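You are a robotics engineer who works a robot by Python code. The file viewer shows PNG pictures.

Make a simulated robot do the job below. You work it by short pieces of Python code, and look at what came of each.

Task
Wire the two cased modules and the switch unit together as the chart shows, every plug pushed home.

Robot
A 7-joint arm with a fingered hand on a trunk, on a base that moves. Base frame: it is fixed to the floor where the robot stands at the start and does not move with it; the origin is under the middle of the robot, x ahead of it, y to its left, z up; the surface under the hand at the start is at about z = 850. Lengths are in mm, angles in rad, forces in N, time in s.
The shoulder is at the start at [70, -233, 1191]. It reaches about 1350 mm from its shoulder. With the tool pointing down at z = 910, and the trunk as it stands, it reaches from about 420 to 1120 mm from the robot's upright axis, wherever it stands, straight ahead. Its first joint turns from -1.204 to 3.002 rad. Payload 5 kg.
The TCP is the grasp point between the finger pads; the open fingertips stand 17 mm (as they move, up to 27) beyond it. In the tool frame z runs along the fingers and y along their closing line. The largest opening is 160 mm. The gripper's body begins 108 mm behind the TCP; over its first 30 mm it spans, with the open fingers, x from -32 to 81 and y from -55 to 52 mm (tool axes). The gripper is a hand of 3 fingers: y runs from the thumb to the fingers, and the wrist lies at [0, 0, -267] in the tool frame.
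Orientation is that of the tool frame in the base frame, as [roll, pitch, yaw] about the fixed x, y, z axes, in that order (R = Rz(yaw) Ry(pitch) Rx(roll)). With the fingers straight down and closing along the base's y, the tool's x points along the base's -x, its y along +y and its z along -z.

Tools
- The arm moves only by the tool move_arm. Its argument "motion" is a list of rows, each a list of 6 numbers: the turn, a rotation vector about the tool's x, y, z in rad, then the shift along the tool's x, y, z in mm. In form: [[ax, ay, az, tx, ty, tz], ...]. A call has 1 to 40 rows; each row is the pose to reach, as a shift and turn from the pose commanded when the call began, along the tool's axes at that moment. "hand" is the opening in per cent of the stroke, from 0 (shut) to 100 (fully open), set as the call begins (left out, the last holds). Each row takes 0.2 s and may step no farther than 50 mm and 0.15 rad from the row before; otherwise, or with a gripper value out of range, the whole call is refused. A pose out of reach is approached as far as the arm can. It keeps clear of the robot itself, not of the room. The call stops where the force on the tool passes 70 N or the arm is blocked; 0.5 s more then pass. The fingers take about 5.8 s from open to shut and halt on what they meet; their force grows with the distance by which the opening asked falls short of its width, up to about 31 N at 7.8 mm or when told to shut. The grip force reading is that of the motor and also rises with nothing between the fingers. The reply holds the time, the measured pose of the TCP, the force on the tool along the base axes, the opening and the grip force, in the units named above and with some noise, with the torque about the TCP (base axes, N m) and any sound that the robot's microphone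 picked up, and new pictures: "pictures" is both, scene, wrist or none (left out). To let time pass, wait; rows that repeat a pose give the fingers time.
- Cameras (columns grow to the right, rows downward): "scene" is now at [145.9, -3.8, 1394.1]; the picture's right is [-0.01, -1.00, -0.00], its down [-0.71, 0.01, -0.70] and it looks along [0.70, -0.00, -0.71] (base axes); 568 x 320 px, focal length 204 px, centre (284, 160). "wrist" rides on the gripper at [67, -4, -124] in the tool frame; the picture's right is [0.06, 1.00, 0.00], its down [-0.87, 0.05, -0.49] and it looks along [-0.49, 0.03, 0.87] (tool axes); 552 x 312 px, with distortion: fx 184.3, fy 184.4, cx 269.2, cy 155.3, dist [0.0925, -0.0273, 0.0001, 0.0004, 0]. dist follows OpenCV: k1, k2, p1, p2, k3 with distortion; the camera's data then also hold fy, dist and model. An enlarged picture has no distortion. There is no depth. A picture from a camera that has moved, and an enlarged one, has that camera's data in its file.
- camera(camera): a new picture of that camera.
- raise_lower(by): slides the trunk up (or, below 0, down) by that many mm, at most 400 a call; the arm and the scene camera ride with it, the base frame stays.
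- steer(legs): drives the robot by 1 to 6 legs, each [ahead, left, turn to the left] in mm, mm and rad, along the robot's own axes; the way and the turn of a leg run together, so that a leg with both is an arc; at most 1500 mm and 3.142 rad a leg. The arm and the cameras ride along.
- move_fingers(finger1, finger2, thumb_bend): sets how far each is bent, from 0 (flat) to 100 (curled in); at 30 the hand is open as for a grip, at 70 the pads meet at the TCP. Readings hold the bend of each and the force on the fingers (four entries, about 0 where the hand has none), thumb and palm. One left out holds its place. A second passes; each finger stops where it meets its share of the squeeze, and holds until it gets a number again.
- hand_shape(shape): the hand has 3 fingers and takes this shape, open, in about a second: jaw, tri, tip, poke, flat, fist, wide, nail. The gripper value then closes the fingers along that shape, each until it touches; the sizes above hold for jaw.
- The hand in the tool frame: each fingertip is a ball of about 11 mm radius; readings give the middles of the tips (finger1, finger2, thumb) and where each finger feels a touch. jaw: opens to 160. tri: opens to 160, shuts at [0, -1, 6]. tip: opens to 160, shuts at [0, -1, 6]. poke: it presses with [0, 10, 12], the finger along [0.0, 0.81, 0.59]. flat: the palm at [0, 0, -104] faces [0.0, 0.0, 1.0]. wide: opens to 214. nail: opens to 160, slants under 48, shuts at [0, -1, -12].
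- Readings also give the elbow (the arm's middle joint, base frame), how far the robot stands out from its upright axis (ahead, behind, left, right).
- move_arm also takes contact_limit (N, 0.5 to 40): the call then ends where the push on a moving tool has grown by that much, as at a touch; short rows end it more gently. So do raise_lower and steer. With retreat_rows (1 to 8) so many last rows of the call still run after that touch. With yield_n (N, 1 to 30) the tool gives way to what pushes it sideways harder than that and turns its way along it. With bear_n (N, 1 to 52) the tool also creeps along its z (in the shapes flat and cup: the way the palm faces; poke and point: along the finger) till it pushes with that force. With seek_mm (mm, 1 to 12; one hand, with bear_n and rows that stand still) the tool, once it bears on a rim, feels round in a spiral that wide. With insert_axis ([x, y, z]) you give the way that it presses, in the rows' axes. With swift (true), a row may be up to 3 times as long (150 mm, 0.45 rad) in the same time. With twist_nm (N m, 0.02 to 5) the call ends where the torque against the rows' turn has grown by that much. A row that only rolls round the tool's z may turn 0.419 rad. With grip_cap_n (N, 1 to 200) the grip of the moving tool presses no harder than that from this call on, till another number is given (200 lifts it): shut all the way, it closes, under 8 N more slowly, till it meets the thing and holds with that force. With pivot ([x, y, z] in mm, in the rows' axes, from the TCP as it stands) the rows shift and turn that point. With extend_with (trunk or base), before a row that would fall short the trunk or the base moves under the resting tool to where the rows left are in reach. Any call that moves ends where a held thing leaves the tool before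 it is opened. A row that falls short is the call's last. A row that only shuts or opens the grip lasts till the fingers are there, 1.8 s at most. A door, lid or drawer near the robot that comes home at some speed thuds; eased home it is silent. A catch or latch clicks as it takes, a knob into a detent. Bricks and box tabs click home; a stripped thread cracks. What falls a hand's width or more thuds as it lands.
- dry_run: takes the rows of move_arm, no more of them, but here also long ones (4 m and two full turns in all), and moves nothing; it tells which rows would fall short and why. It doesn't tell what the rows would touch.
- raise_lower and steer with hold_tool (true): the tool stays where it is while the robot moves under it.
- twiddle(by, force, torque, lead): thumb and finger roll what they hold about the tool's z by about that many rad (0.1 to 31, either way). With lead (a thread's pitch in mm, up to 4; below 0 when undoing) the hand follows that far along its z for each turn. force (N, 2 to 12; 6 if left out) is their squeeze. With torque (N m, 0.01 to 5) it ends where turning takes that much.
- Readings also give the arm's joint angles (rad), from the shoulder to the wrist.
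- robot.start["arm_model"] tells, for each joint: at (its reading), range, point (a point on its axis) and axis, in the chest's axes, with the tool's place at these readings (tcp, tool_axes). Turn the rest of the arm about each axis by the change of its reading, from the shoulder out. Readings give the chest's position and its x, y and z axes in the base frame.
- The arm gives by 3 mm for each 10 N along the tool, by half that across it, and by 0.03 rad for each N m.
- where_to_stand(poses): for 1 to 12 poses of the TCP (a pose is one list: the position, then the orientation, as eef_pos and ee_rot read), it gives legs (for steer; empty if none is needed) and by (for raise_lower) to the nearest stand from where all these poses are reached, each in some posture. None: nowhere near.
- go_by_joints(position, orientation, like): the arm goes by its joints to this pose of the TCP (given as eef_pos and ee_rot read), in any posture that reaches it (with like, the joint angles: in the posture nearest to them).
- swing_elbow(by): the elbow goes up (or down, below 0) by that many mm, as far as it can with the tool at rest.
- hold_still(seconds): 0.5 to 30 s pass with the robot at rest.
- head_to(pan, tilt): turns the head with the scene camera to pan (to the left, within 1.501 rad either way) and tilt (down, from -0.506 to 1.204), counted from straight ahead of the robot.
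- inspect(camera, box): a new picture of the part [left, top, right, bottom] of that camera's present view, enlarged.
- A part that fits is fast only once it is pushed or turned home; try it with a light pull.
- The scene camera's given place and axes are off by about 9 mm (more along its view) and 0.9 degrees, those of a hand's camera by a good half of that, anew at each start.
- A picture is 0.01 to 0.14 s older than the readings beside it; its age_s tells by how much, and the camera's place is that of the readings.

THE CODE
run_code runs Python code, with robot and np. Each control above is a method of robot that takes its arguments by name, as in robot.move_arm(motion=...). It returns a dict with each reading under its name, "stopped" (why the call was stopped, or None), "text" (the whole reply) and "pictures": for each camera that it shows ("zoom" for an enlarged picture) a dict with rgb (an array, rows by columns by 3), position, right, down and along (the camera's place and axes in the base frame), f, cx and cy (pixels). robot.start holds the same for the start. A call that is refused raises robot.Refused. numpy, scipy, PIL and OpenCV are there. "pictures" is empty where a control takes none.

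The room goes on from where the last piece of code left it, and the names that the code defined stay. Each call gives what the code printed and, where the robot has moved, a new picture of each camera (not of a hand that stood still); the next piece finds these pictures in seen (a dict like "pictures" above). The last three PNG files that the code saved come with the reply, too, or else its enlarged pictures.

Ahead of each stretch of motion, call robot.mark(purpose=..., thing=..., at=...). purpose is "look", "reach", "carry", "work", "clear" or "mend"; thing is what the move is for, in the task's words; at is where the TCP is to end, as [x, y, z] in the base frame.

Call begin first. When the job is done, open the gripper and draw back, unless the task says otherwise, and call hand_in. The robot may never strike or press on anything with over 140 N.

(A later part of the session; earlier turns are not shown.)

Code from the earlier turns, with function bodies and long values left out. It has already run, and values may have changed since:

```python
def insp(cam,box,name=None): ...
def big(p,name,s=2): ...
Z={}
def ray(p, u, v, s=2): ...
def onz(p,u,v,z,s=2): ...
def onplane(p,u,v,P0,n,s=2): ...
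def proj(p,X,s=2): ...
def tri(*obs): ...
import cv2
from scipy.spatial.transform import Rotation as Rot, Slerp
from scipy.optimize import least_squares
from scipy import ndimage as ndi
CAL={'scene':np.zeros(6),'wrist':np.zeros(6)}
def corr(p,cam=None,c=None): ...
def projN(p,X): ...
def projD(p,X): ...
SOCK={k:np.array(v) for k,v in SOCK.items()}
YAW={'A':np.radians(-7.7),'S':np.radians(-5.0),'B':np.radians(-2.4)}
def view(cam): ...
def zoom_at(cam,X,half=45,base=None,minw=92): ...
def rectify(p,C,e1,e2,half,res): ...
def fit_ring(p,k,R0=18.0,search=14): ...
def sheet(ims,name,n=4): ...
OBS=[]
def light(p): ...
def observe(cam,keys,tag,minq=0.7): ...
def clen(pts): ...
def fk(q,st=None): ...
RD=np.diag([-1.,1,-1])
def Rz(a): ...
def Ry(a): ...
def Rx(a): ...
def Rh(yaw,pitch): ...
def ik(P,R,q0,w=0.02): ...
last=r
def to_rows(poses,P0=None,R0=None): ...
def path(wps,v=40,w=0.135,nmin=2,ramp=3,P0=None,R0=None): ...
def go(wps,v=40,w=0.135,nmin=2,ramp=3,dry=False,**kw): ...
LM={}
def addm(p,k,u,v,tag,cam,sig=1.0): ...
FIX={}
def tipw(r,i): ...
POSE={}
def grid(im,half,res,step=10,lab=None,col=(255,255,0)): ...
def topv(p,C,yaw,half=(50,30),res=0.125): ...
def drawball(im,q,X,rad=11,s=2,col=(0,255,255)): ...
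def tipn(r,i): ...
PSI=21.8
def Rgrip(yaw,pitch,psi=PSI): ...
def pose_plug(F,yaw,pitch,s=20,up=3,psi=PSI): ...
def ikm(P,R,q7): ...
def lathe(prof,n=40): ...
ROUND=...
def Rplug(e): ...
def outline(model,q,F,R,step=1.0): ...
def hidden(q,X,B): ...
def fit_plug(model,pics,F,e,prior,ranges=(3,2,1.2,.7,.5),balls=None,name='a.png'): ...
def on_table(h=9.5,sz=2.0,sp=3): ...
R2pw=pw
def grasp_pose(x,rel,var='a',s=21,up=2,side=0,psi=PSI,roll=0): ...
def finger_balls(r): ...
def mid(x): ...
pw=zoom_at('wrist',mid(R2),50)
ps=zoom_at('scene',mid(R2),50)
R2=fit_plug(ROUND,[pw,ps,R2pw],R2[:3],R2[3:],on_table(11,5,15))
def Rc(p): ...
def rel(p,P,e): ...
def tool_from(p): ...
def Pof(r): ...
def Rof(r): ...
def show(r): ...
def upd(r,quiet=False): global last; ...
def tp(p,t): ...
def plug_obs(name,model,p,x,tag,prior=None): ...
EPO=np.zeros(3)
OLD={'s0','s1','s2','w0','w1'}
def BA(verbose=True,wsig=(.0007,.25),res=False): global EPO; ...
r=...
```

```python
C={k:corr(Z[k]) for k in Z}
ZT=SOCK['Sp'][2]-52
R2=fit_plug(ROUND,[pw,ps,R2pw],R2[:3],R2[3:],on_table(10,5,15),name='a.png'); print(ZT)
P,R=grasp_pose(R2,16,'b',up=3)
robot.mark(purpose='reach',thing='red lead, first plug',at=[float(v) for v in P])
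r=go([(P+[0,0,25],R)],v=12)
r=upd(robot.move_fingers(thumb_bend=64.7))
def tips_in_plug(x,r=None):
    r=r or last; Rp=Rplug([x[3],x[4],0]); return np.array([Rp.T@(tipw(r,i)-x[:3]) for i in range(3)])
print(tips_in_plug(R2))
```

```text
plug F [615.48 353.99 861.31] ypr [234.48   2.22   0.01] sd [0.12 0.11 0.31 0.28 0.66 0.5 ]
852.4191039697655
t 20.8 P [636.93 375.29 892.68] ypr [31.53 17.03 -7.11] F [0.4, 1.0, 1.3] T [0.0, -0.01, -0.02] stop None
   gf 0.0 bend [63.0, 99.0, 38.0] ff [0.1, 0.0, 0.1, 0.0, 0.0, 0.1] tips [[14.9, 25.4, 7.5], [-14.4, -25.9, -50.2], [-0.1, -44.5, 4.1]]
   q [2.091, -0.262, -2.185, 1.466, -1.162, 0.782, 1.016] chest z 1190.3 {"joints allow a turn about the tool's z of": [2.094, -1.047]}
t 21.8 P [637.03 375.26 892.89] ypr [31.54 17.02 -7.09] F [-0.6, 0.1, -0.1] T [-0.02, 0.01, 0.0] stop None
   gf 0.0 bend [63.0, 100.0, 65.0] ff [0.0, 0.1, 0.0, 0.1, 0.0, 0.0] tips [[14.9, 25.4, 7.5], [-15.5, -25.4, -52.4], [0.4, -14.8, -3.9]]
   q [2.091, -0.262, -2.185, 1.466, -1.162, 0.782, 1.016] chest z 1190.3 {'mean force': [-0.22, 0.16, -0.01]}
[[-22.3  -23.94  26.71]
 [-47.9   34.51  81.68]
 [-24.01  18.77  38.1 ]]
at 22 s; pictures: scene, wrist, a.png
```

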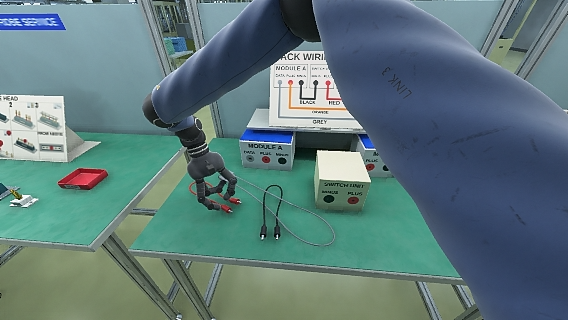

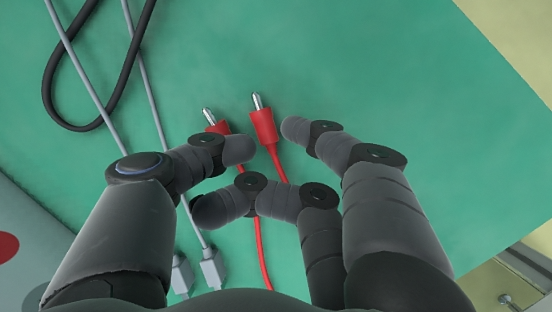

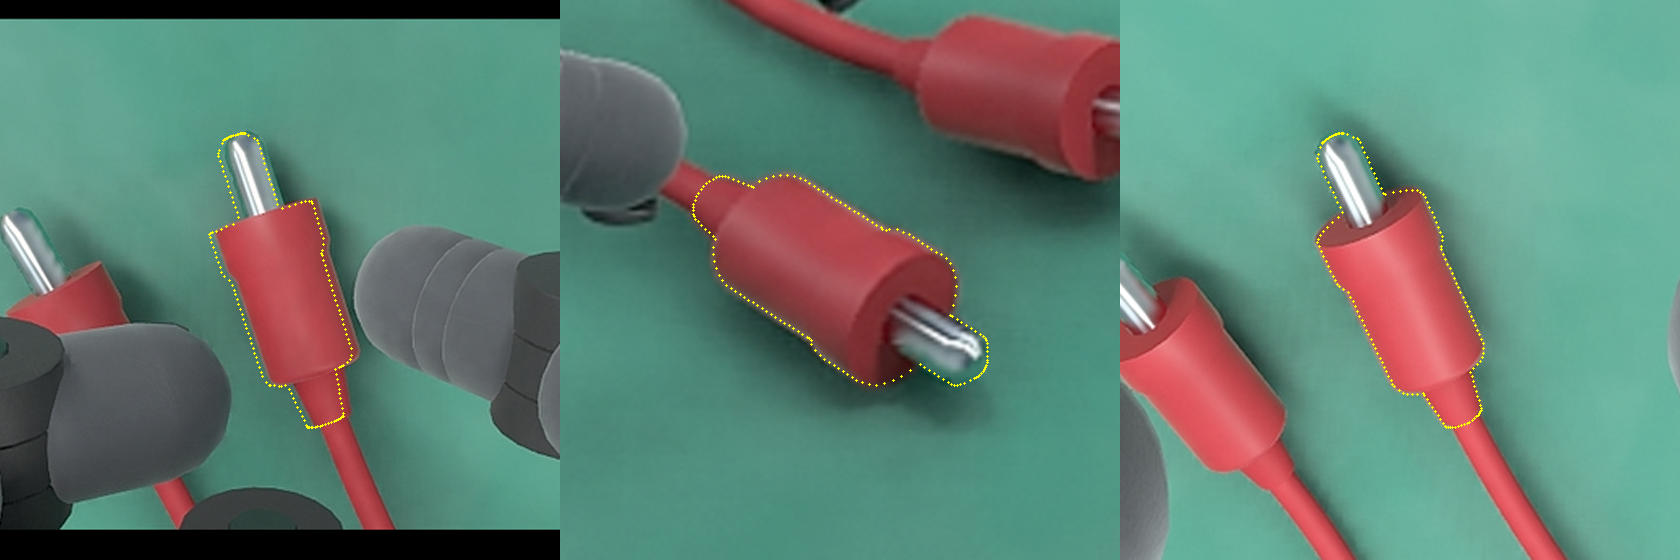

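```python
robot.mark(purpose='mend',thing='thumb before the red plug',at=[float(v) for v in Pof(last)])
r=upd(robot.move_fingers(finger2=81))
r=upd(robot.hold_still(seconds=2))
```

```text
t 23.1 P [637.03 375.26 892.79] ypr [31.54 17.02 -7.09] F [-0.3, 0.0, 0.8] T [0.03, 0.0, -0.02] stop None
   gf 0.1 bend [63.0, 86.0, 65.0] ff [0.0, 0.0, 0.0, 0.0, 0.0, 0.0] tips [[14.9, 25.4, 7.5], [-15.0, -16.1, -23.5], [0.4, -14.8, -3.9]]
   q [2.091, -0.262, -2.185, 1.466, -1.162, 0.782, 1.016] chest z 1190.3 {'mean force': [0.1, 0.09, 0.04]}
t 25.1 P [637.04 375.26 892.89] ypr [31.54 17.02 -7.09] F [1.0, 0.5, 0.8] T [0.0, -0.02, -0.02] stop None
   gf 0.0 bend [63.0, 85.0, 65.0] ff [0.1, 0.0, 0.0, 0.1, 0.0, 0.1] tips [[14.9, 25.4, 7.5], [-15.7, -17.0, -19.3], [-0.4, -17.6, -1.4]]
   q [2.091, -0.262, -2.185, 1.466, -1.162, 0.782, 1.016] chest z 1190.3 {'mean force': [-0.15, 0.08, 0.1]}
at 25 s; pictures: scene, wrist
```

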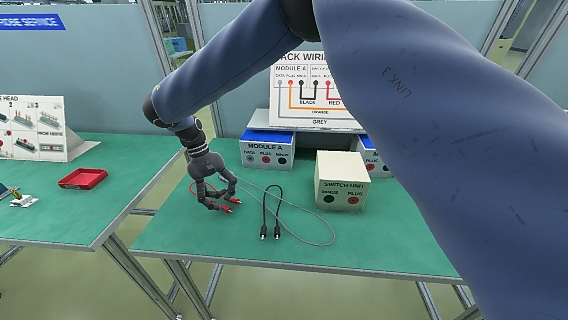

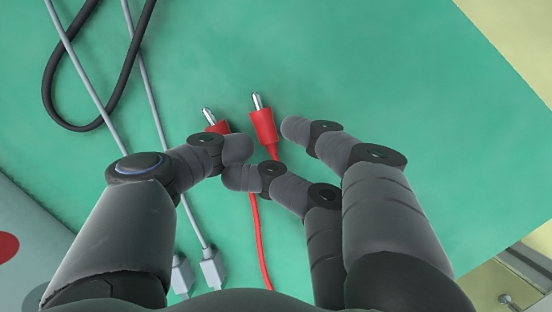

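```python
r=upd(robot.move_arm(motion=[[0,0,0,0,0,0]],hand=24))
r=upd(robot.move_fingers(finger1=63.5,finger2=79,thumb_bend=64.7))
r=upd(robot.hold_still(seconds=2.5))
print(tips_in_plug(R2))
```

```text
t 27.0 P [637.04 375.26 892.79] ypr [31.54 17.02 -7.09] F [0.3, 0.7, -0.3] T [0.0, -0.02, 0.0] stop None
   gf 0.0 bend [61.0, 61.0, 60.0] ff [0.1, 0.0, 0.1, 0.0, 0.0, 0.1] tips [[15.0, 29.4, 5.2], [-14.6, 28.9, 6.2], [0.4, -32.5, 4.8]]
   q [2.091, -0.262, -2.185, 1.466, -1.162, 0.782, 1.016] chest z 1190.3 {'mean force': [0.1, -0.14, 0.08], "joints allow a turn about the tool's z of": [2.094, -1.047]}
t 28.1 P [637.04 375.26 892.89] ypr [31.53 17.02 -7.09] F [0.0, -0.1, 0.3] T [-0.01, 0.0, 0.01] stop None
   gf 0.0 bend [63.0, 79.0, 64.0] ff [0.0, 0.0, 0.1, 0.0, 0.1, 0.0] tips [[15.1, 25.3, 5.7], [-14.5, -6.9, -7.5], [-0.3, -24.1, 4.6]]
   q [2.091, -0.262, -2.185, 1.466, -1.162, 0.782, 1.016] chest z 1190.3 {'mean force': [0.03, 0.08, -0.05]}
t 30.6 P [637.04 375.26 892.89] ypr [31.54 17.02 -7.09] F [-0.7, 0.4, -0.4] T [0.02, 0.01, -0.01] stop None
   gf 0.0 bend [63.0, 79.0, 64.0] ff [0.0, 0.0, 0.0, 0.0, 0.0, 0.0] tips [[15.1, 25.3, 5.7], [-15.4, -7.6, -7.0], [-0.3, -24.1, 4.6]]
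   q [2.091, -0.262, -2.185, 1.466, -1.162, 0.782, 1.016] chest z 1190.3 {'mean force': [0.02, 0.03, 0.2]}
[[-22.59 -23.91  28.5 ]
 [-41.53  17.98  36.25]
 [-18.94  27.67  30.73]]
at 31 s; pictures: scene, wrist
```

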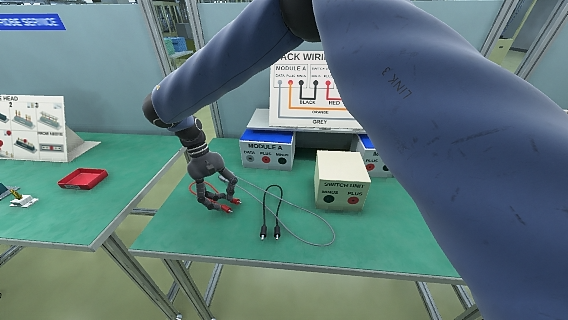

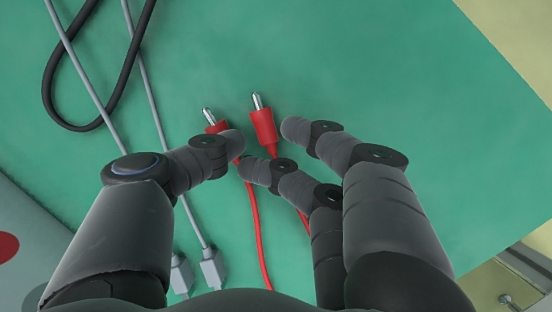

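```python
def grasp_pose(x,rel,var='a',s=21,up=2,side=0,psi=PSI,roll=0,yc=-2.5):
    Rp=Rplug([x[3],x[4],0]); R=Rp@Rx(roll)@Ry(-rel)@Rz(psi if var=='a' else 180-psi)@RD
    pin=np.array([-7.5 if var=='a' else 7.5,yc,5.3])
    return x[:3]-Rp[:,0]*s+Rp[:,2]*up+Rp[:,1]*side-R@pin,R
pw=zoom_at('wrist',mid(R2),50)
R2=plug_obs('R2',ROUND,pw,R2,'w5',prior=lambda y:np.array([(y[2]-862)/.5,(y[4]-3)/1.5,y[5]/.5]))
P,R=grasp_pose(R2,13,'b',up=0)
robot.mark(purpose='reach',thing='red lead, first plug',at=[float(v) for v in P])
r=go([(P+[0,0,20],R),(P+[0,0,8],R),(P,R)],v=3,contact_limit=3)
print(tips_in_plug(R2),[tipw(r,i)[2] for i in range(3)])
def snap(X,half=50,names=('b.png','c.png')):
    a=zoom_at('wrist',X,half); b=zoom_at('scene',X,half)
    for p,n in zip((a,b),names):
        if p is not None and n: big(p,n)
    return a,b
pw,ps=snap(mid(R2))
```

```text
plug F [616.94 352.82 862.44] ypr [234.97   1.1    0.03] sd [0.12 0.11 0.42 0.32 0.97 0.5 ]
t 33.5 P [633.67 377.9  869.83] ypr [32.51 12.99 -5.  ] F [0.4, 0.3, 3.8] T [0.07, 0.07, -0.05] stop stopped in row 12: the force on the tool changed by as much as was asked; the commanded pose now lies on the row's line, as far along as the tool got
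   gf 2.2 bend [63.0, 79.0, 64.0] ff [4.1, 0.0, 0.0, 0.0, 0.1, 0.1] tips [[14.6, 24.2, 7.3], [-15.4, -7.6, -7.0], [-0.3, -24.1, 4.6]]
   q [2.056, -0.208, -2.147, 1.531, -1.11, 0.663, 1.075] chest z 1190.3 {'touch': [[8.3, 21.6, 18.6], None, None], "joints allow a turn about the tool's z of": [1.92, -1.571], 'stopped in row 12': "the force on the tool changed by as much as was asked; the commanded pose now lies on the row's line, as far along as the tool got"}
[[-23.98 -28.63   1.99]
 [-42.71  12.12  12.19]
 [-20.47  21.76   5.3 ]] [np.float64(863.9723042067706), np.float64(873.8123648425197), np.float64(867.347705769405)]
at 34 s; pictures: scene, wrist, b.png, c.png
```

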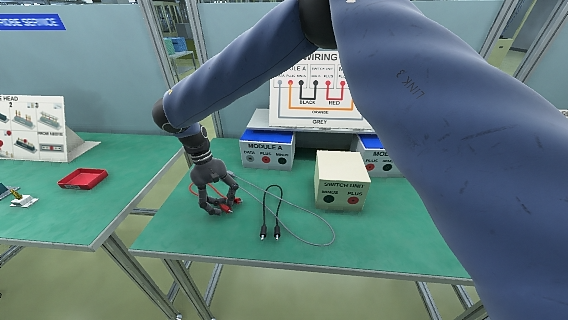

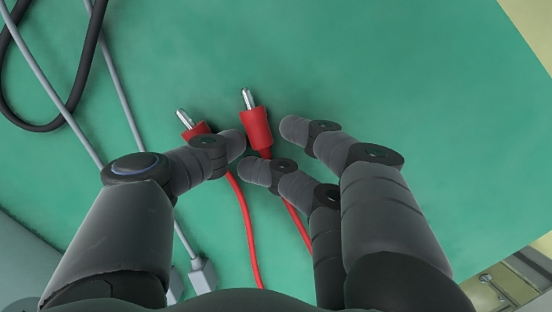

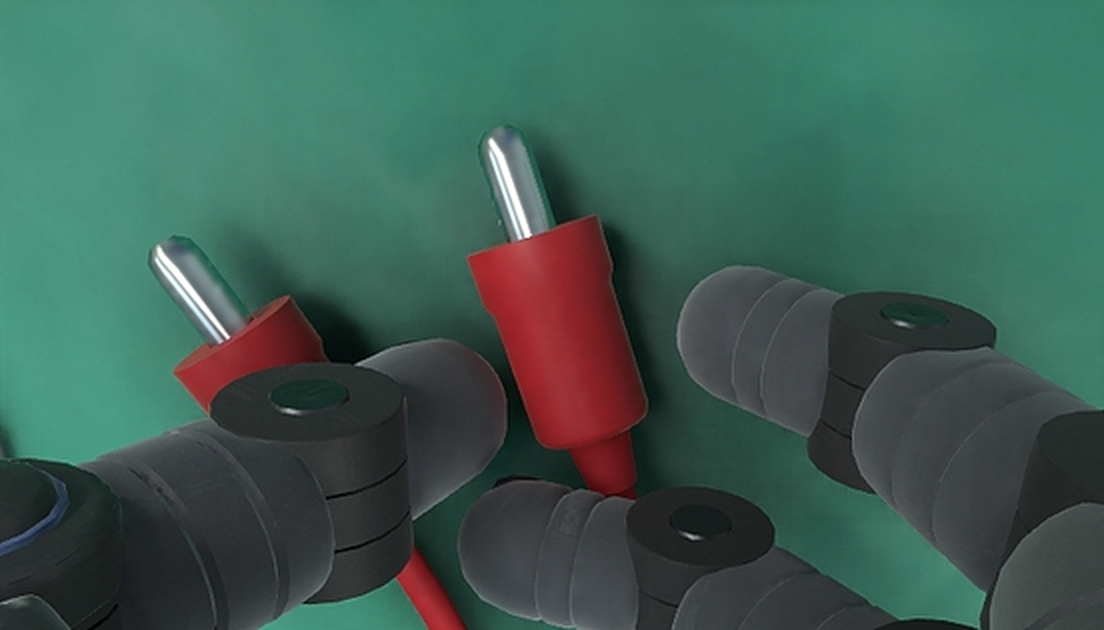

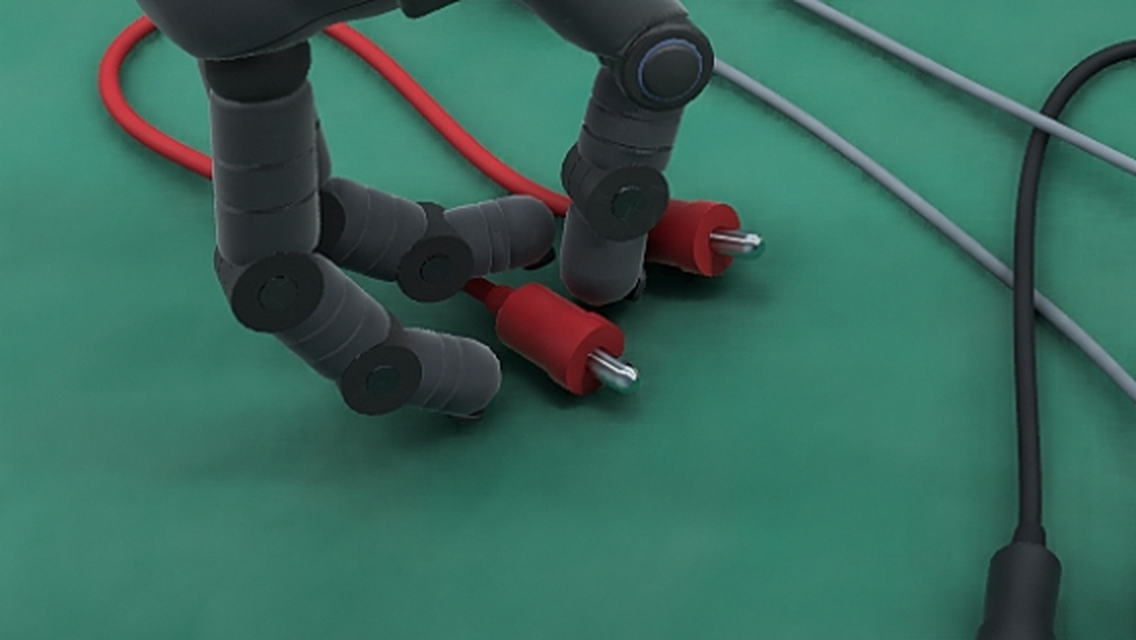

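```python
print('touch z',(Pof(last)+Rof(last)@np.array(last['touch'][0])))
r=upd(robot.move_fingers(finger1=71,thumb_bend=66.8))
pw,ps=snap(mid(R2))
def free_prior(x0,sp=3,sa=8): return lambda y:np.r_[(y[:3]-x0[:3])/sp,(y[3:5]-x0[3:5])/sa,y[5]/.5]
X=fit_plug(ROUND,[pw,ps],R2[:3],R2[3:],free_prior(R2),balls=finger_balls(last)); print(tips_in_plug(X))
```

```text
touch z [612.29 387.87 851.81]
t 34.9 P [633.72 377.29 868.47] ypr [32.49 12.94 -5.03] F [-0.5, 0.4, 2.1] T [-0.02, 0.04, -0.02] stop None
   gf 6.3 bend [68.0, 79.0, 65.0] ff [7.2, 0.0, 0.0, 0.1, 5.6, 0.0] tips [[14.9, 13.6, 8.3], [-15.2, -7.4, -7.8], [-0.1, -20.8, 3.7]]
   q [2.056, -0.209, -2.147, 1.531, -1.112, 0.663, 1.077] chest z 1190.3 {'mean force': [0.09, -0.04, 2.11], 'touch': [[11.1, 7.3, 12.7], None, [1.7, -12.3, 7.0]]}
plug F [617.45 352.79 862.03] ypr [234.33  11.84   0.  ] sd [0.21 0.14 0.38 0.57 1.14 0.5 ]
[[-18.21 -19.16   4.38]
 [-39.2   11.35  19.7 ]
 [-19.88  18.34   8.87]]
at 35 s; pictures: scene, wrist, b.png, c.png, a.png
```

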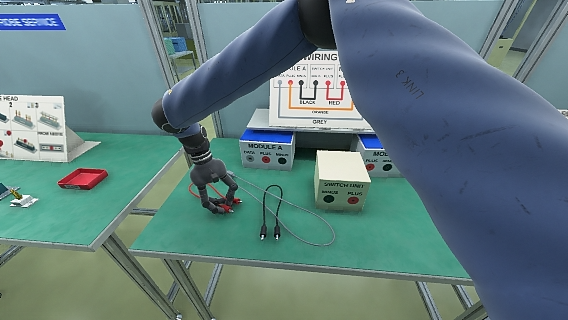

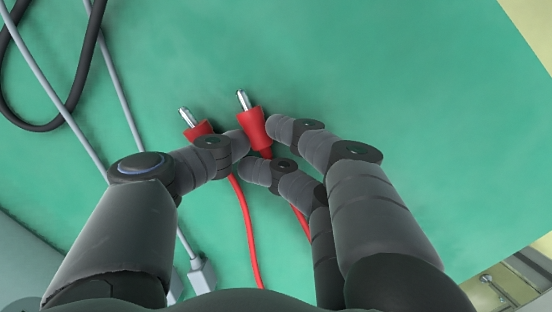

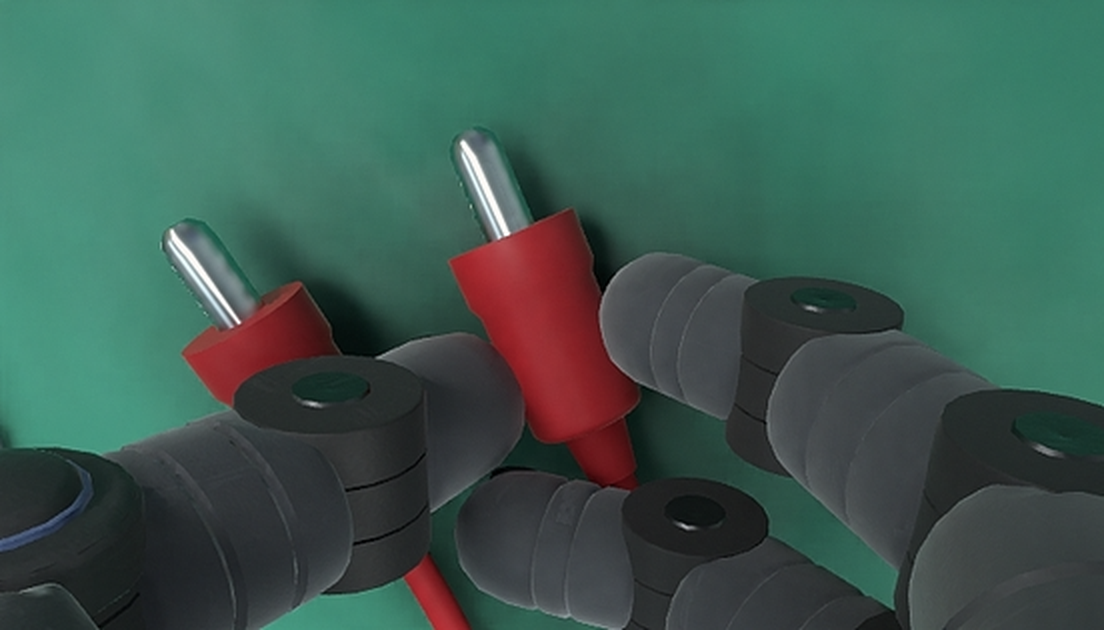

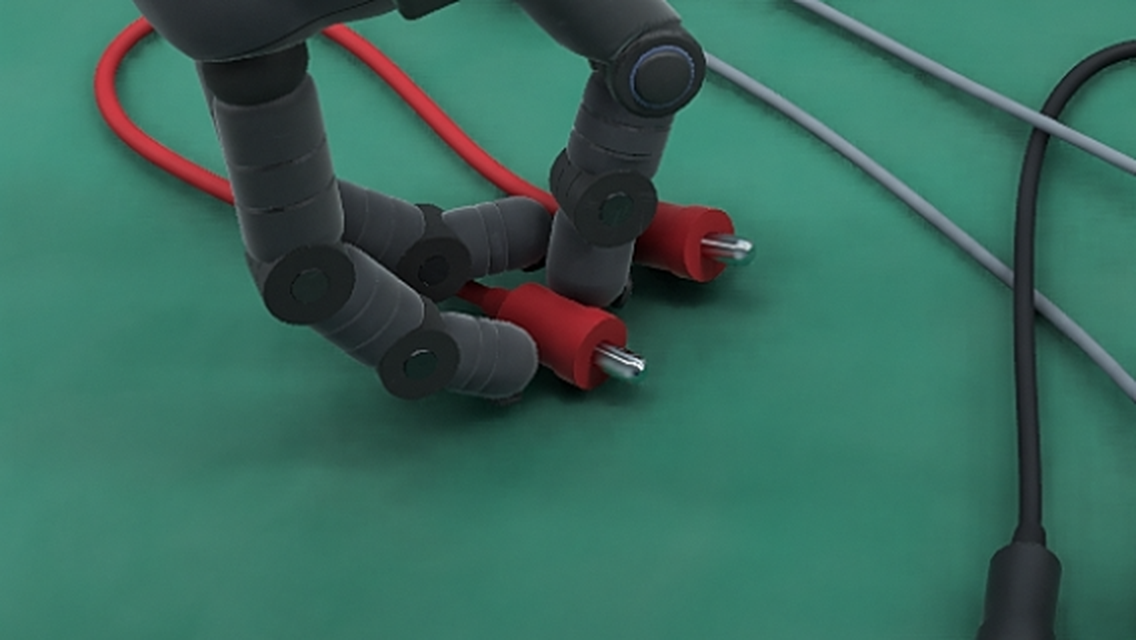

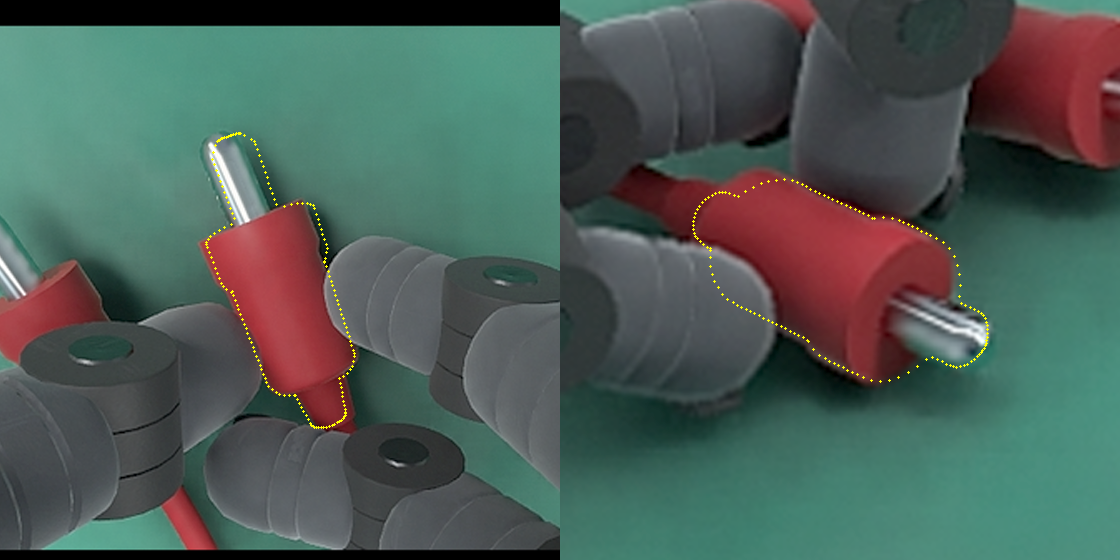

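```python
ZT=851.8
r=upd(robot.move_fingers(finger1=74,thumb_bend=68.6))
robot.mark(purpose='carry',thing='red lead, first plug',at=[780,-184,912])
r=go([(Pof(last)+[0,0,50],Rof(last))],v=12)
def fit_in_hand(model,x0,pics,name='a.png',starts=((0,0),(5,0),(-5,0),(0,7),(0,-7)),sp=3,sa=10):
    return fit_plug(model,pics,x0[:3],x0[3:],free_prior(x0,sp,sa),ranges=(4,3,3,2,2,1.2,.7,.5),balls=finger_balls(last),name=name)
x0=np.r_[X[:3]+[0,0,50],238,5,0]
pw,ps=snap(mid(x0))
X=fit_in_hand(ROUND,x0,[pw],name=None); print(tips_in_plug(X))
X=fit_in_hand(ROUND,X,[pw,ps]); print(tips_in_plug(X))
```

```text
t 36.5 P [634.17 377.85 866.78] ypr [32.53 12.94 -5.18] F [-0.3, 1.0, 0.0] T [0.0, -0.01, -0.01] stop None
   gf 10.6 bend [68.0, 79.0, 66.0] ff [7.9, 0.0, 0.1, 0.1, 13.2, 0.0] tips [[15.8, 14.7, 6.8], [-15.2, -7.1, -8.6], [-0.2, -18.2, 2.8]]
   q [2.054, -0.209, -2.147, 1.532, -1.11, 0.661, 1.077] chest z 1190.2 {'mean force': [0.57, -0.36, 2.67], 'touch': [[11.5, 8.5, 7.9], None, [-2.5, -11.6, 3.3]]}
t 38.2 P [634.93 378.03 918.25] ypr [32.64 12.97 -5.04] F [-0.5, -0.5, 1.1] T [0.0, -0.01, -0.01] stop None
   gf 9.4 bend [68.0, 79.0, 66.0] ff [8.0, 0.0, 0.0, 0.0, 12.2, 0.0] tips [[15.8, 14.7, 6.8], [-15.1, -6.9, -8.3], [-0.2, -18.2, 2.8]]
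   q [2.114, -0.194, -2.114, 1.534, -1.152, 0.714, 1.051] chest z 1190.2 {'touch': [[12.7, 7.7, 8.1], None, [-0.2, -10.7, 4.8]], "joints allow a turn about the tool's z of": [1.92, -1.571]}
plug F [618.89 353.41 912.02] ypr [241.91   1.59   0.01] sd [0.17 0.19 0.83 0.6  2.41 0.5 ]
[[-21.06 -18.1    2.51]
 [-40.5   16.09  12.62]
 [-20.07  18.56   5.59]]
plug F [618.73 354.69 912.55] ypr [238.32  10.71  -0.01] sd [0.15 0.12 0.28 0.53 0.96 0.5 ]
[[-18.36 -18.58   4.88]
 [-38.01  14.31  18.35]
 [-19.15  18.06   8.2 ]]
at 38 s; pictures: scene, wrist, b.png, c.png, a.png
```

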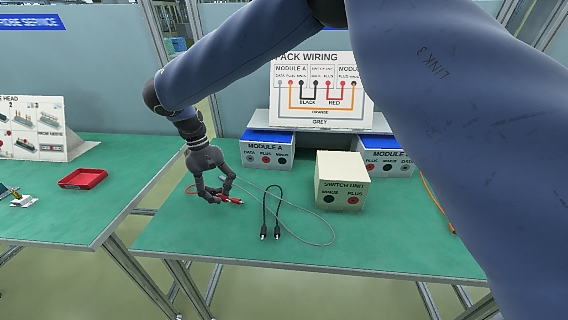

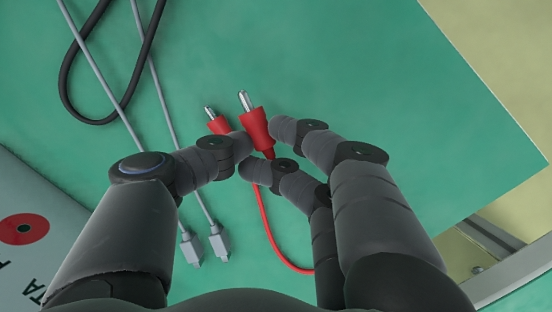

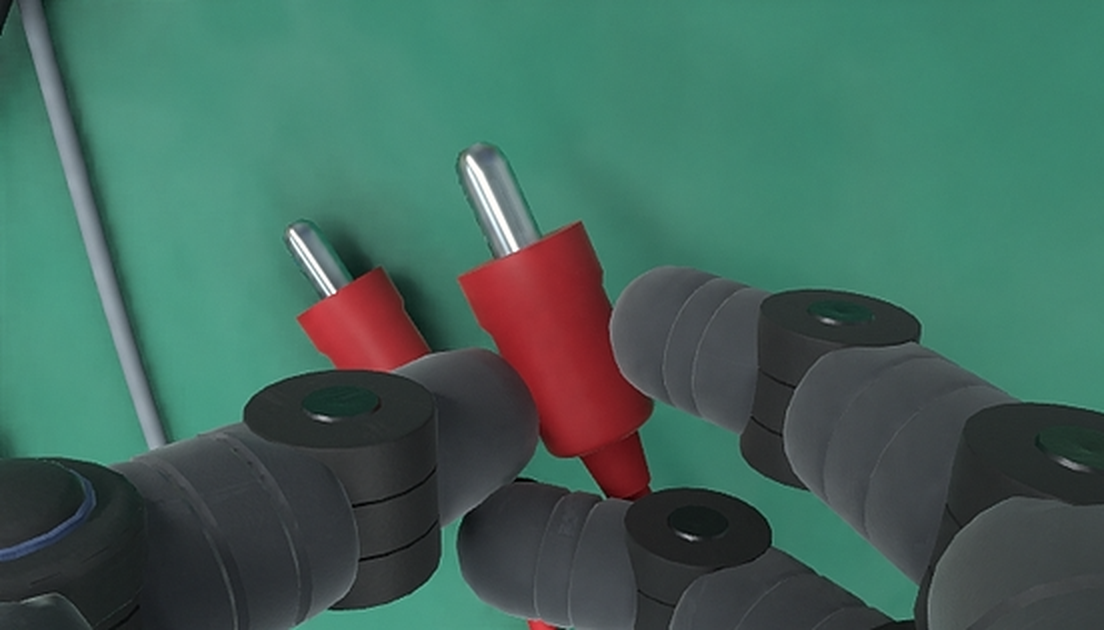

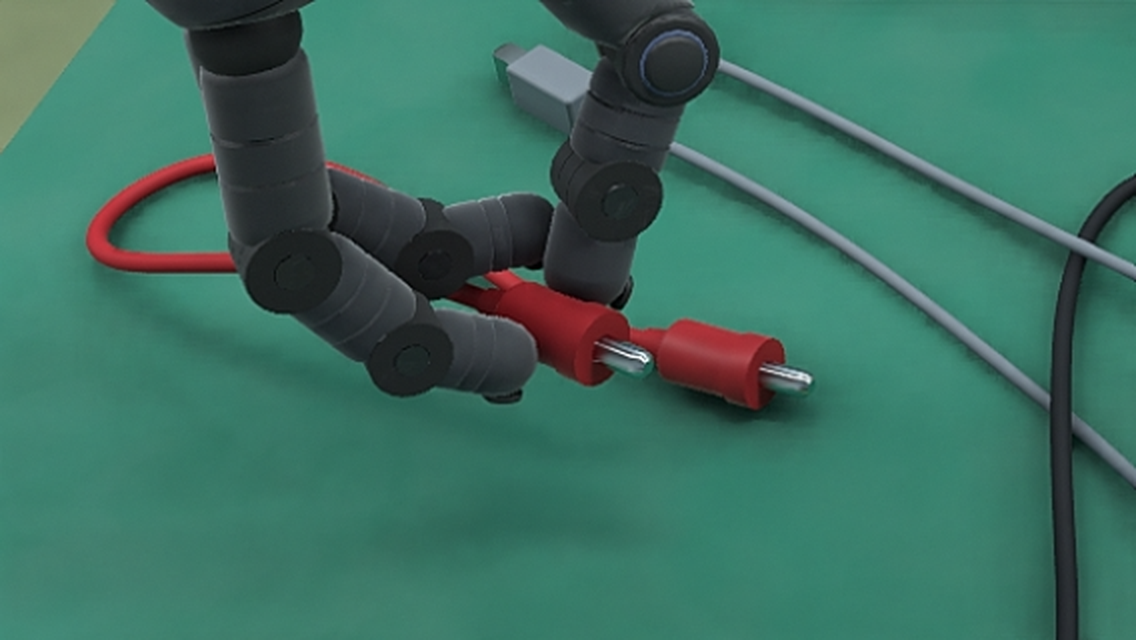

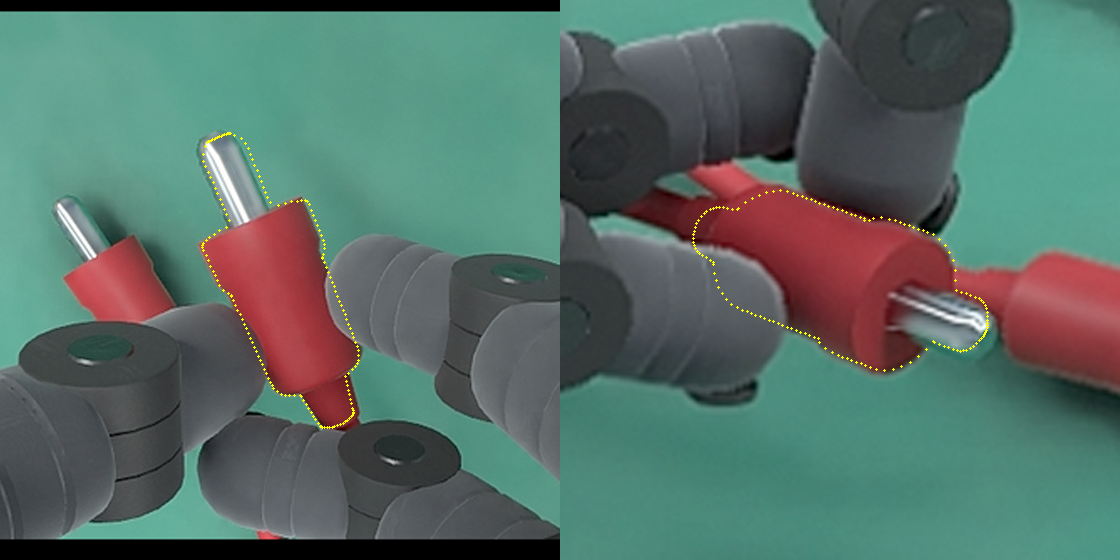

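```python
def rims(model,q,F,R,step):
    out=[]
    if model is ROUND:
        c=R.T@(q['position']-F); t=np.linspace(0,2*np.pi,60,endpoint=False); r0=RCOL
        for u in t:
            n=np.array([0,np.cos(u),np.sin(u)]); X=n*r0
            if c[0]>0 and (c-X)@n>0:
                a,b=projN(q,F+np.array([X,X+np.cross([1,0,0],n)*.1])@R.T); d=b-a; out.append(np.r_[X,np.array([d[1],-d[0]])/np.linalg.norm(d),1])
    return np.array(out).reshape(-1,6)
def fit_plug(model,pics,F,e,prior,ranges=(3,2,1.2,.7,.5),balls=None,name='a.png',shift=1.0,quiet=False):
    x=np.r_[F,e,np.zeros(3-len(e)),np.zeros(2*len(pics))].astype(float); Q=[corr(p) for p in pics]
    I=[ndi.gaussian_filter(np.sqrt(p['rgb'].astype(float)),(.8,.8,0)) for p in pics]
    SC=[q['f']/((x[:3]-q['position'])@q['along']) for q in Q]; ss=np.r_[.01,.01,[shift]*(2*len(pics)-2)]
    def samples(i,x):
        R=Rplug(x[3:6]); S,_=outline(model,Q[i],x[:3],R); S=np.vstack([S,rims(model,Q[i],x[:3],R,1)])
        return S,projN(Q[i],x[:3]+S[:,:3]@R.T)+x[6+2*i:8+2*i]*SC[i]
    for rg in ranges:
        D=[]
        for i,(q,im,sc) in enumerate(zip(Q,I,SC)):
            R=Rplug(x[3:6]); S,uv=samples(i,x)
            ok=(uv[:,0]>2)&(uv[:,1]>2)&(uv[:,0]<im.shape[1]-2)&(uv[:,1]<im.shape[0]-2)&(S[:,0]>-41)
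            if balls is not None: ok&=~hidden(q,x[:3]+S[:,:3]@R.T,balls)
            S=S[ok];uv=uv[ok]
            if len(S)==0: D.append((q,S,uv,np.zeros(0))); continue
            m=max(rg*sc,1.5); ts=np.arange(-m,m+.01,.25); pts=uv[:,None]+S[:,None,3:5]*ts[None,:,None]-0.5
            pr=np.stack([ndi.map_coordinates(im[...,c],[pts[...,1],pts[...,0]],order=3,mode='nearest') for c in range(3)],-1)
            g=np.gradient(pr,axis=1)*4; gm=g.mean(-1,keepdims=True); g=np.linalg.norm((g-gm)*2+gm,axis=-1)
            j=g.argmax(1); w=np.minimum(g.max(1)/0.5,1)*((j>0)&(j<len(ts)-1))*np.where((S[:,5]==0)&(model is ROUND),0.35,1)
            D.append((q,S,uv+S[:,3:5]*ts[j][:,None],w/np.hypot(0.25*sc,0.5)))
        def f(y):
            R=Rplug(y[3:6]); out=[]
            for i,(q,S,tg,w) in enumerate(D):
                if len(S): rr=((projN(q,y[:3]+S[:,:3]@R.T)+y[6+2*i:8+2*i]*SC[i]-tg)*S[:,3:5]).sum(1)*w; c=max(1,rg); out.append(0.5*c*np.sign(rr)*np.sqrt(np.log1p((rr/c)**2)))
            return np.concatenate(out+[prior(y[:6]),y[6:]/ss])
        s=least_squares(f,x); x=s.x
    V=[]
    for i,p in enumerate(pics):
        S,uv=samples(i,x); c=(uv.min(0)+uv.max(0))/2; h=np.ptp(uv,axis=0).max()*0.8; k=220/h
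        im=cv2.warpAffine(p['rgb'],np.array([[k,0,220-k*(c[0]-.5)],[0,k,220-k*(c[1]-.5)]]),(440,440),flags=cv2.INTER_CUBIC)
        im=(255*(im/255.)**0.75).astype(np.uint8)
        for u in ((uv-c)*k+220)[::2]: cv2.circle(im,(int(round(u[0])),int(round(u[1]))),1,(255,255,0),-1)
        V.append(im)
    if name: sheet(V,name,3)
    if len(ranges) and not quiet: print('plug F',x[:3],'ypr',x[3:6],'sd',np.sqrt(np.diag(np.linalg.pinv(s.jac.T@s.jac)))[:6],'shift',x[8:],'cost %.1f'%s.cost)
    return x[:6]
RCOL=10.5
ROUND[:]=[lathe([(16,2.0),(14,3.5),(12,4),(0,4)]),lathe([(0,RCOL),(-8,RCOL),(-10,9.25)]),lathe([(-10,9.25),(-30,9.25),(-31.4,8.6),(-32,7.3)]),lathe([(-32,5.2),(-42,3.8)])]
x0=np.r_[618.9,353.4,912,241.5,2,0]
X=fit_in_hand(ROUND,x0,[pw],name=None); print(tips_in_plug(X))
X=fit_in_hand(ROUND,X,[pw,ps]); print(tips_in_plug(X))
def facing(p,x,half=(45,20),res=0.1):
    a=Rplug(x[3:])[:,0]; d=x[:3]-corr(p)['position']; l=np.cross(d,a); l/=np.linalg.norm(l); return grid(rectify(p,x[:3],a,l,half,res),half,res,5)
sheet([facing(pw,X)],'b.png')
```

```text
plug F [618.98 353.41 911.47] ypr [242.1    0.1    0.01] sd [0.25 0.13 1.04 0.55 1.83 0.5 ] shift [] cost 1.4
[[-21.14 -18.11   2.5 ]
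 [-40.72  16.15  12.1 ]
 [-20.11  18.54   5.61]]
plug F [618.8  353.4  912.23] ypr [241.77   2.02   0.01] sd [0.17 0.1  0.7  0.37 0.61 0.5 ] shift [-1.01  0.57] cost 5.6
[[-21.06 -18.09   2.45]
 [-40.51  16.05  12.71]
 [-20.14  18.57   5.53]]
at 38 s; pictures: a.png, b.png
```

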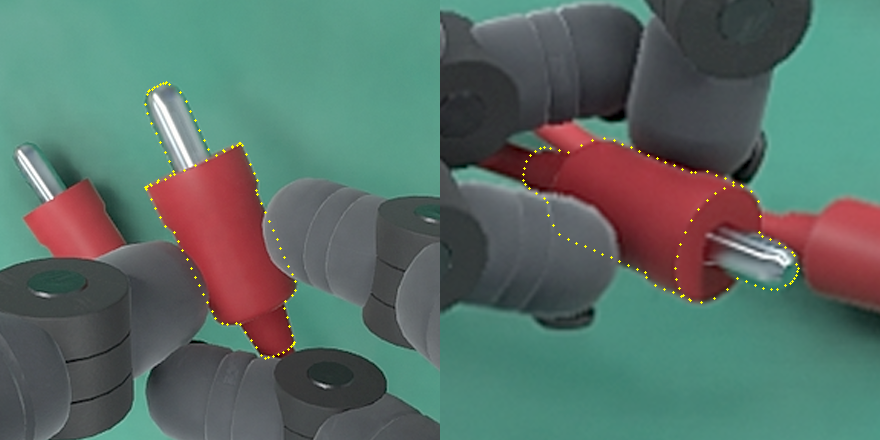

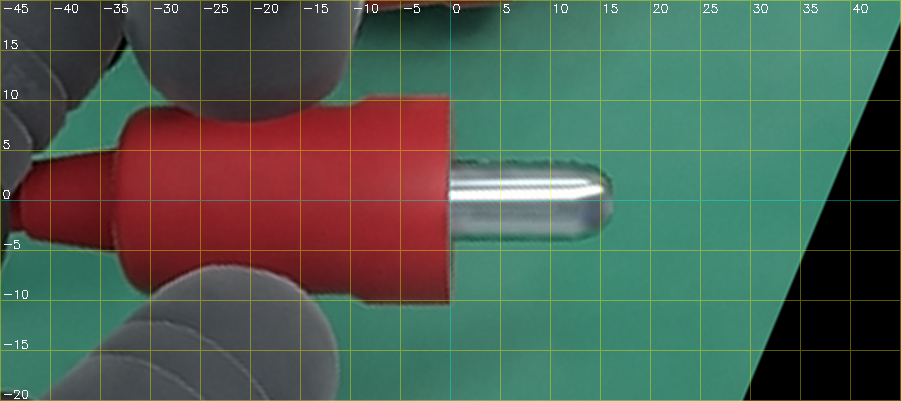

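```python
def to_hand(x,r=None):
    r=r or last; return Rof(r).T@(x[:3]-Pof(r)),Rof(r).T@Rplug(x[3:])
def from_hand(H,r=None):
    r=r or last; e=Rot.from_matrix(Rof(r)@H[1]).as_euler('ZYX',degrees=True); return np.r_[Pof(r)+Rof(r)@H[0],e[0],-e[1],e[2]]
H=to_hand(X); print(H[0],H[1][:,0])
pp=zoom_at('wrist',Pof(last)+Rof(last)@[0,-45,-35],40); big(pp,'c.png'); ps_=ps; pp_=pp; last_=last
r=upd(robot.raise_lower(by=130))
r=go([(Pof(last)+[-15,-15,170],Rz(25)@Rof(last))],v=28)
p=insp('scene',[100,60,400,290]); big(p,'a.png')
```

```text
[ 24.83 -10.95  12.91] [ 0.86 -0.47  0.2 ]
t 40.3 P [ 635.15  376.81 1047.43] ypr [32.51 13.   -5.09] F [-0.1, -0.3, -0.7] T [-0.02, 0.03, -0.02] stop None
   gf 10.4 bend [68.0, 79.0, 66.0] ff [8.0, 0.0, 0.0, 0.0, 12.0, 0.0] tips [[15.8, 14.7, 6.8], [-15.1, -6.9, -8.3], [-0.4, -17.3, 3.1]]
   q [2.119, -0.197, -2.122, 1.536, -1.14, 0.719, 1.056] chest z 1319.9 {'touch': [[11.8, 8.0, 7.3], None, [-0.3, -10.6, 5.1]]}
t 42.8 P [ 619.72  361.99 1218.54] ypr [57.88 12.86 -5.21] F [-0.1, -0.8, -0.5] T [-0.01, 0.02, 0.03] stop None
   gf 9.9 bend [68.0, 79.0, 66.0] ff [7.5, 0.0, 0.0, 0.1, 12.2, 0.1] tips [[15.8, 14.7, 6.8], [-15.1, -6.9, -8.3], [-0.4, -17.3, 3.1]]
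   q [2.419, -0.19, -2.11, 1.59, -1.154, 0.894, 0.586] chest z 1319.2 {'touch': [[12.4, 8.1, 7.9], None, [-1.1, -10.9, 5.0]], "joints allow a turn about the tool's z of": [2.443, -0.873]}
at 43 s; pictures: scene, wrist, c.png, a.png
```

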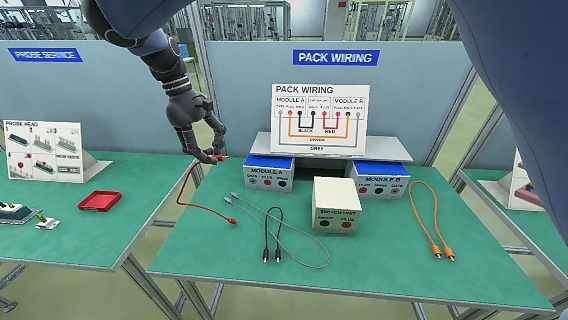

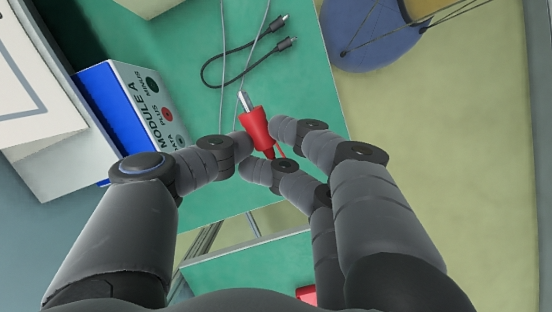

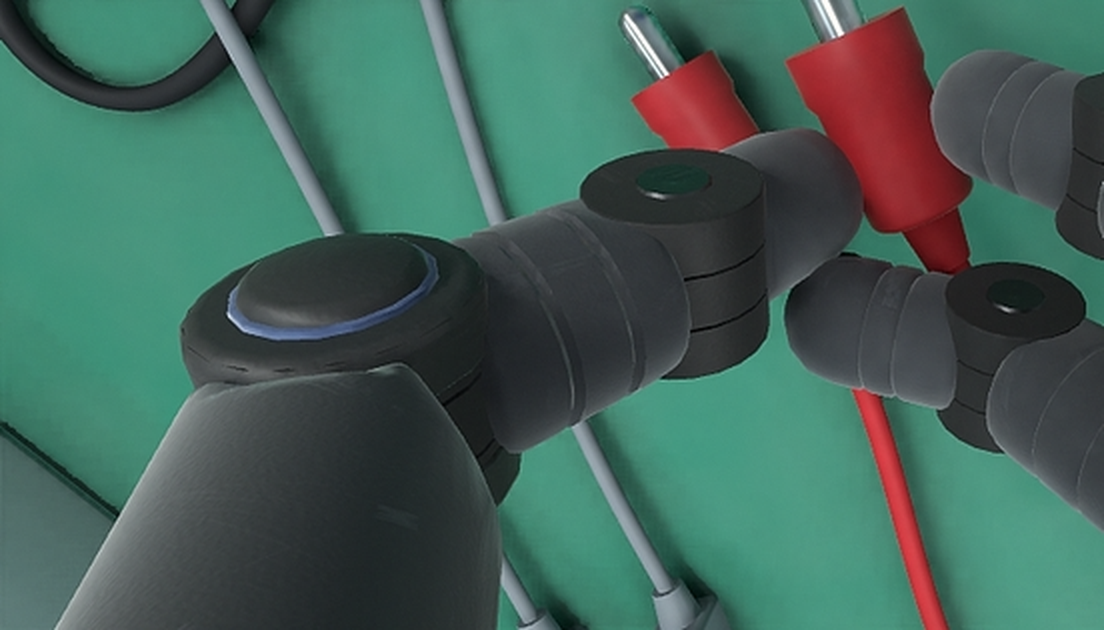

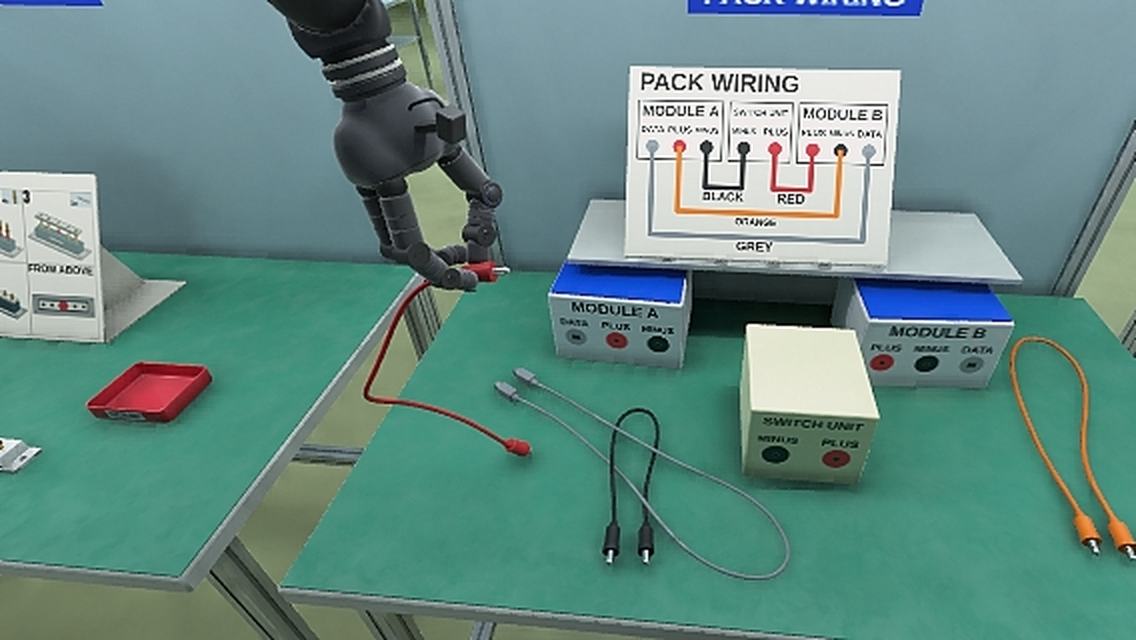

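```python
p['cam']='scene'
Xl=onz(corr(p),518,447,880); print(Xl)
pl=zoom_at('scene',Xl,50); big(pl,'b.png')
x0=from_hand(H); pw,ps=snap(mid(x0),names=('c.png',None))
X=fit_in_hand(ROUND,x0,[pw,ps]); H2=to_hand(X); print(H2[0],H2[1][:,0]); print(tips_in_plug(X))
Xk,e=tri((corr(ps_),668,58),(corr(pp_),334,280)); k=Rof(last_).T@(Xk-Pof(last_)); print('PIP cap',k,e,H2[1].T@(k-H2[0]))
Xk,e=tri((corr(ps_),625,202),(corr(pp_),674,180)); k=Rof(last_).T@(Xk-Pof(last_)); print('DIP cap',k,e,H2[1].T@(k-H2[0]))
V=observe('scene',SOCK,'s6'); V+=observe('wrist',['Am','Ap','Ad'],'w6')
```

```text
[659.92 370.44 880.  ]
plug F [ 615.46  332.77 1214.54] ypr [-93.59   8.15   0.01] sd [0.17 0.09 0.68 0.4  0.48 0.5 ] shift [-1.42  0.29] cost 4.5
[ 25.45 -10.98  10.96] [ 0.88 -0.47  0.1 ]
[[-20.85 -18.12   2.6 ]
 [-39.45  15.77  15.05]
 [-20.56  17.83   5.41]]
PIP cap [ 17.2  -54.2  -54.65] [0.1, 0.1] [ 6.44 43.8  65.43]
DIP cap [ 12.18 -30.96 -17.73] [0.0, 0.0] [-5.18 24.61 27.68]
s6 scene Ad q 0.93 R 18.11 [ 0.03  0.22 -0.3 ]
s6 scene Ap q 0.95 R 18.16 [ 0.02  0.13 -0.22]
s6 scene Am q 0.97 R 18.20 [ 0.01  0.1  -0.26]
s6 scene Sm q 0.97 R 18.23 [ 0.01  0.17 -0.27]
s6 scene Sp q 1.00 R 18.20 [-0.01 -0.07 -0.31]
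s6 scene Bp q 0.97 R 18.14 [ 0.01  0.17 -0.08]
s6 scene Bm q 0.96 R 18.19 [ 0.01  0.16 -0.08]
s6 scene Bd q 1.00 R 18.07 [ 0.01  0.24 -0.1 ]
w6 wrist Am q 1.00 R 18.19 [ 0.05  0.37 -0.43]
w6 wrist Ap q 1.00 R 18.15 [-0.   -0.01 -0.46]
w6 wrist Ad q 0.97 R 18.13 [-0.01 -0.06 -0.32]
at 43 s; pictures: b.png, c.png, a.png
```

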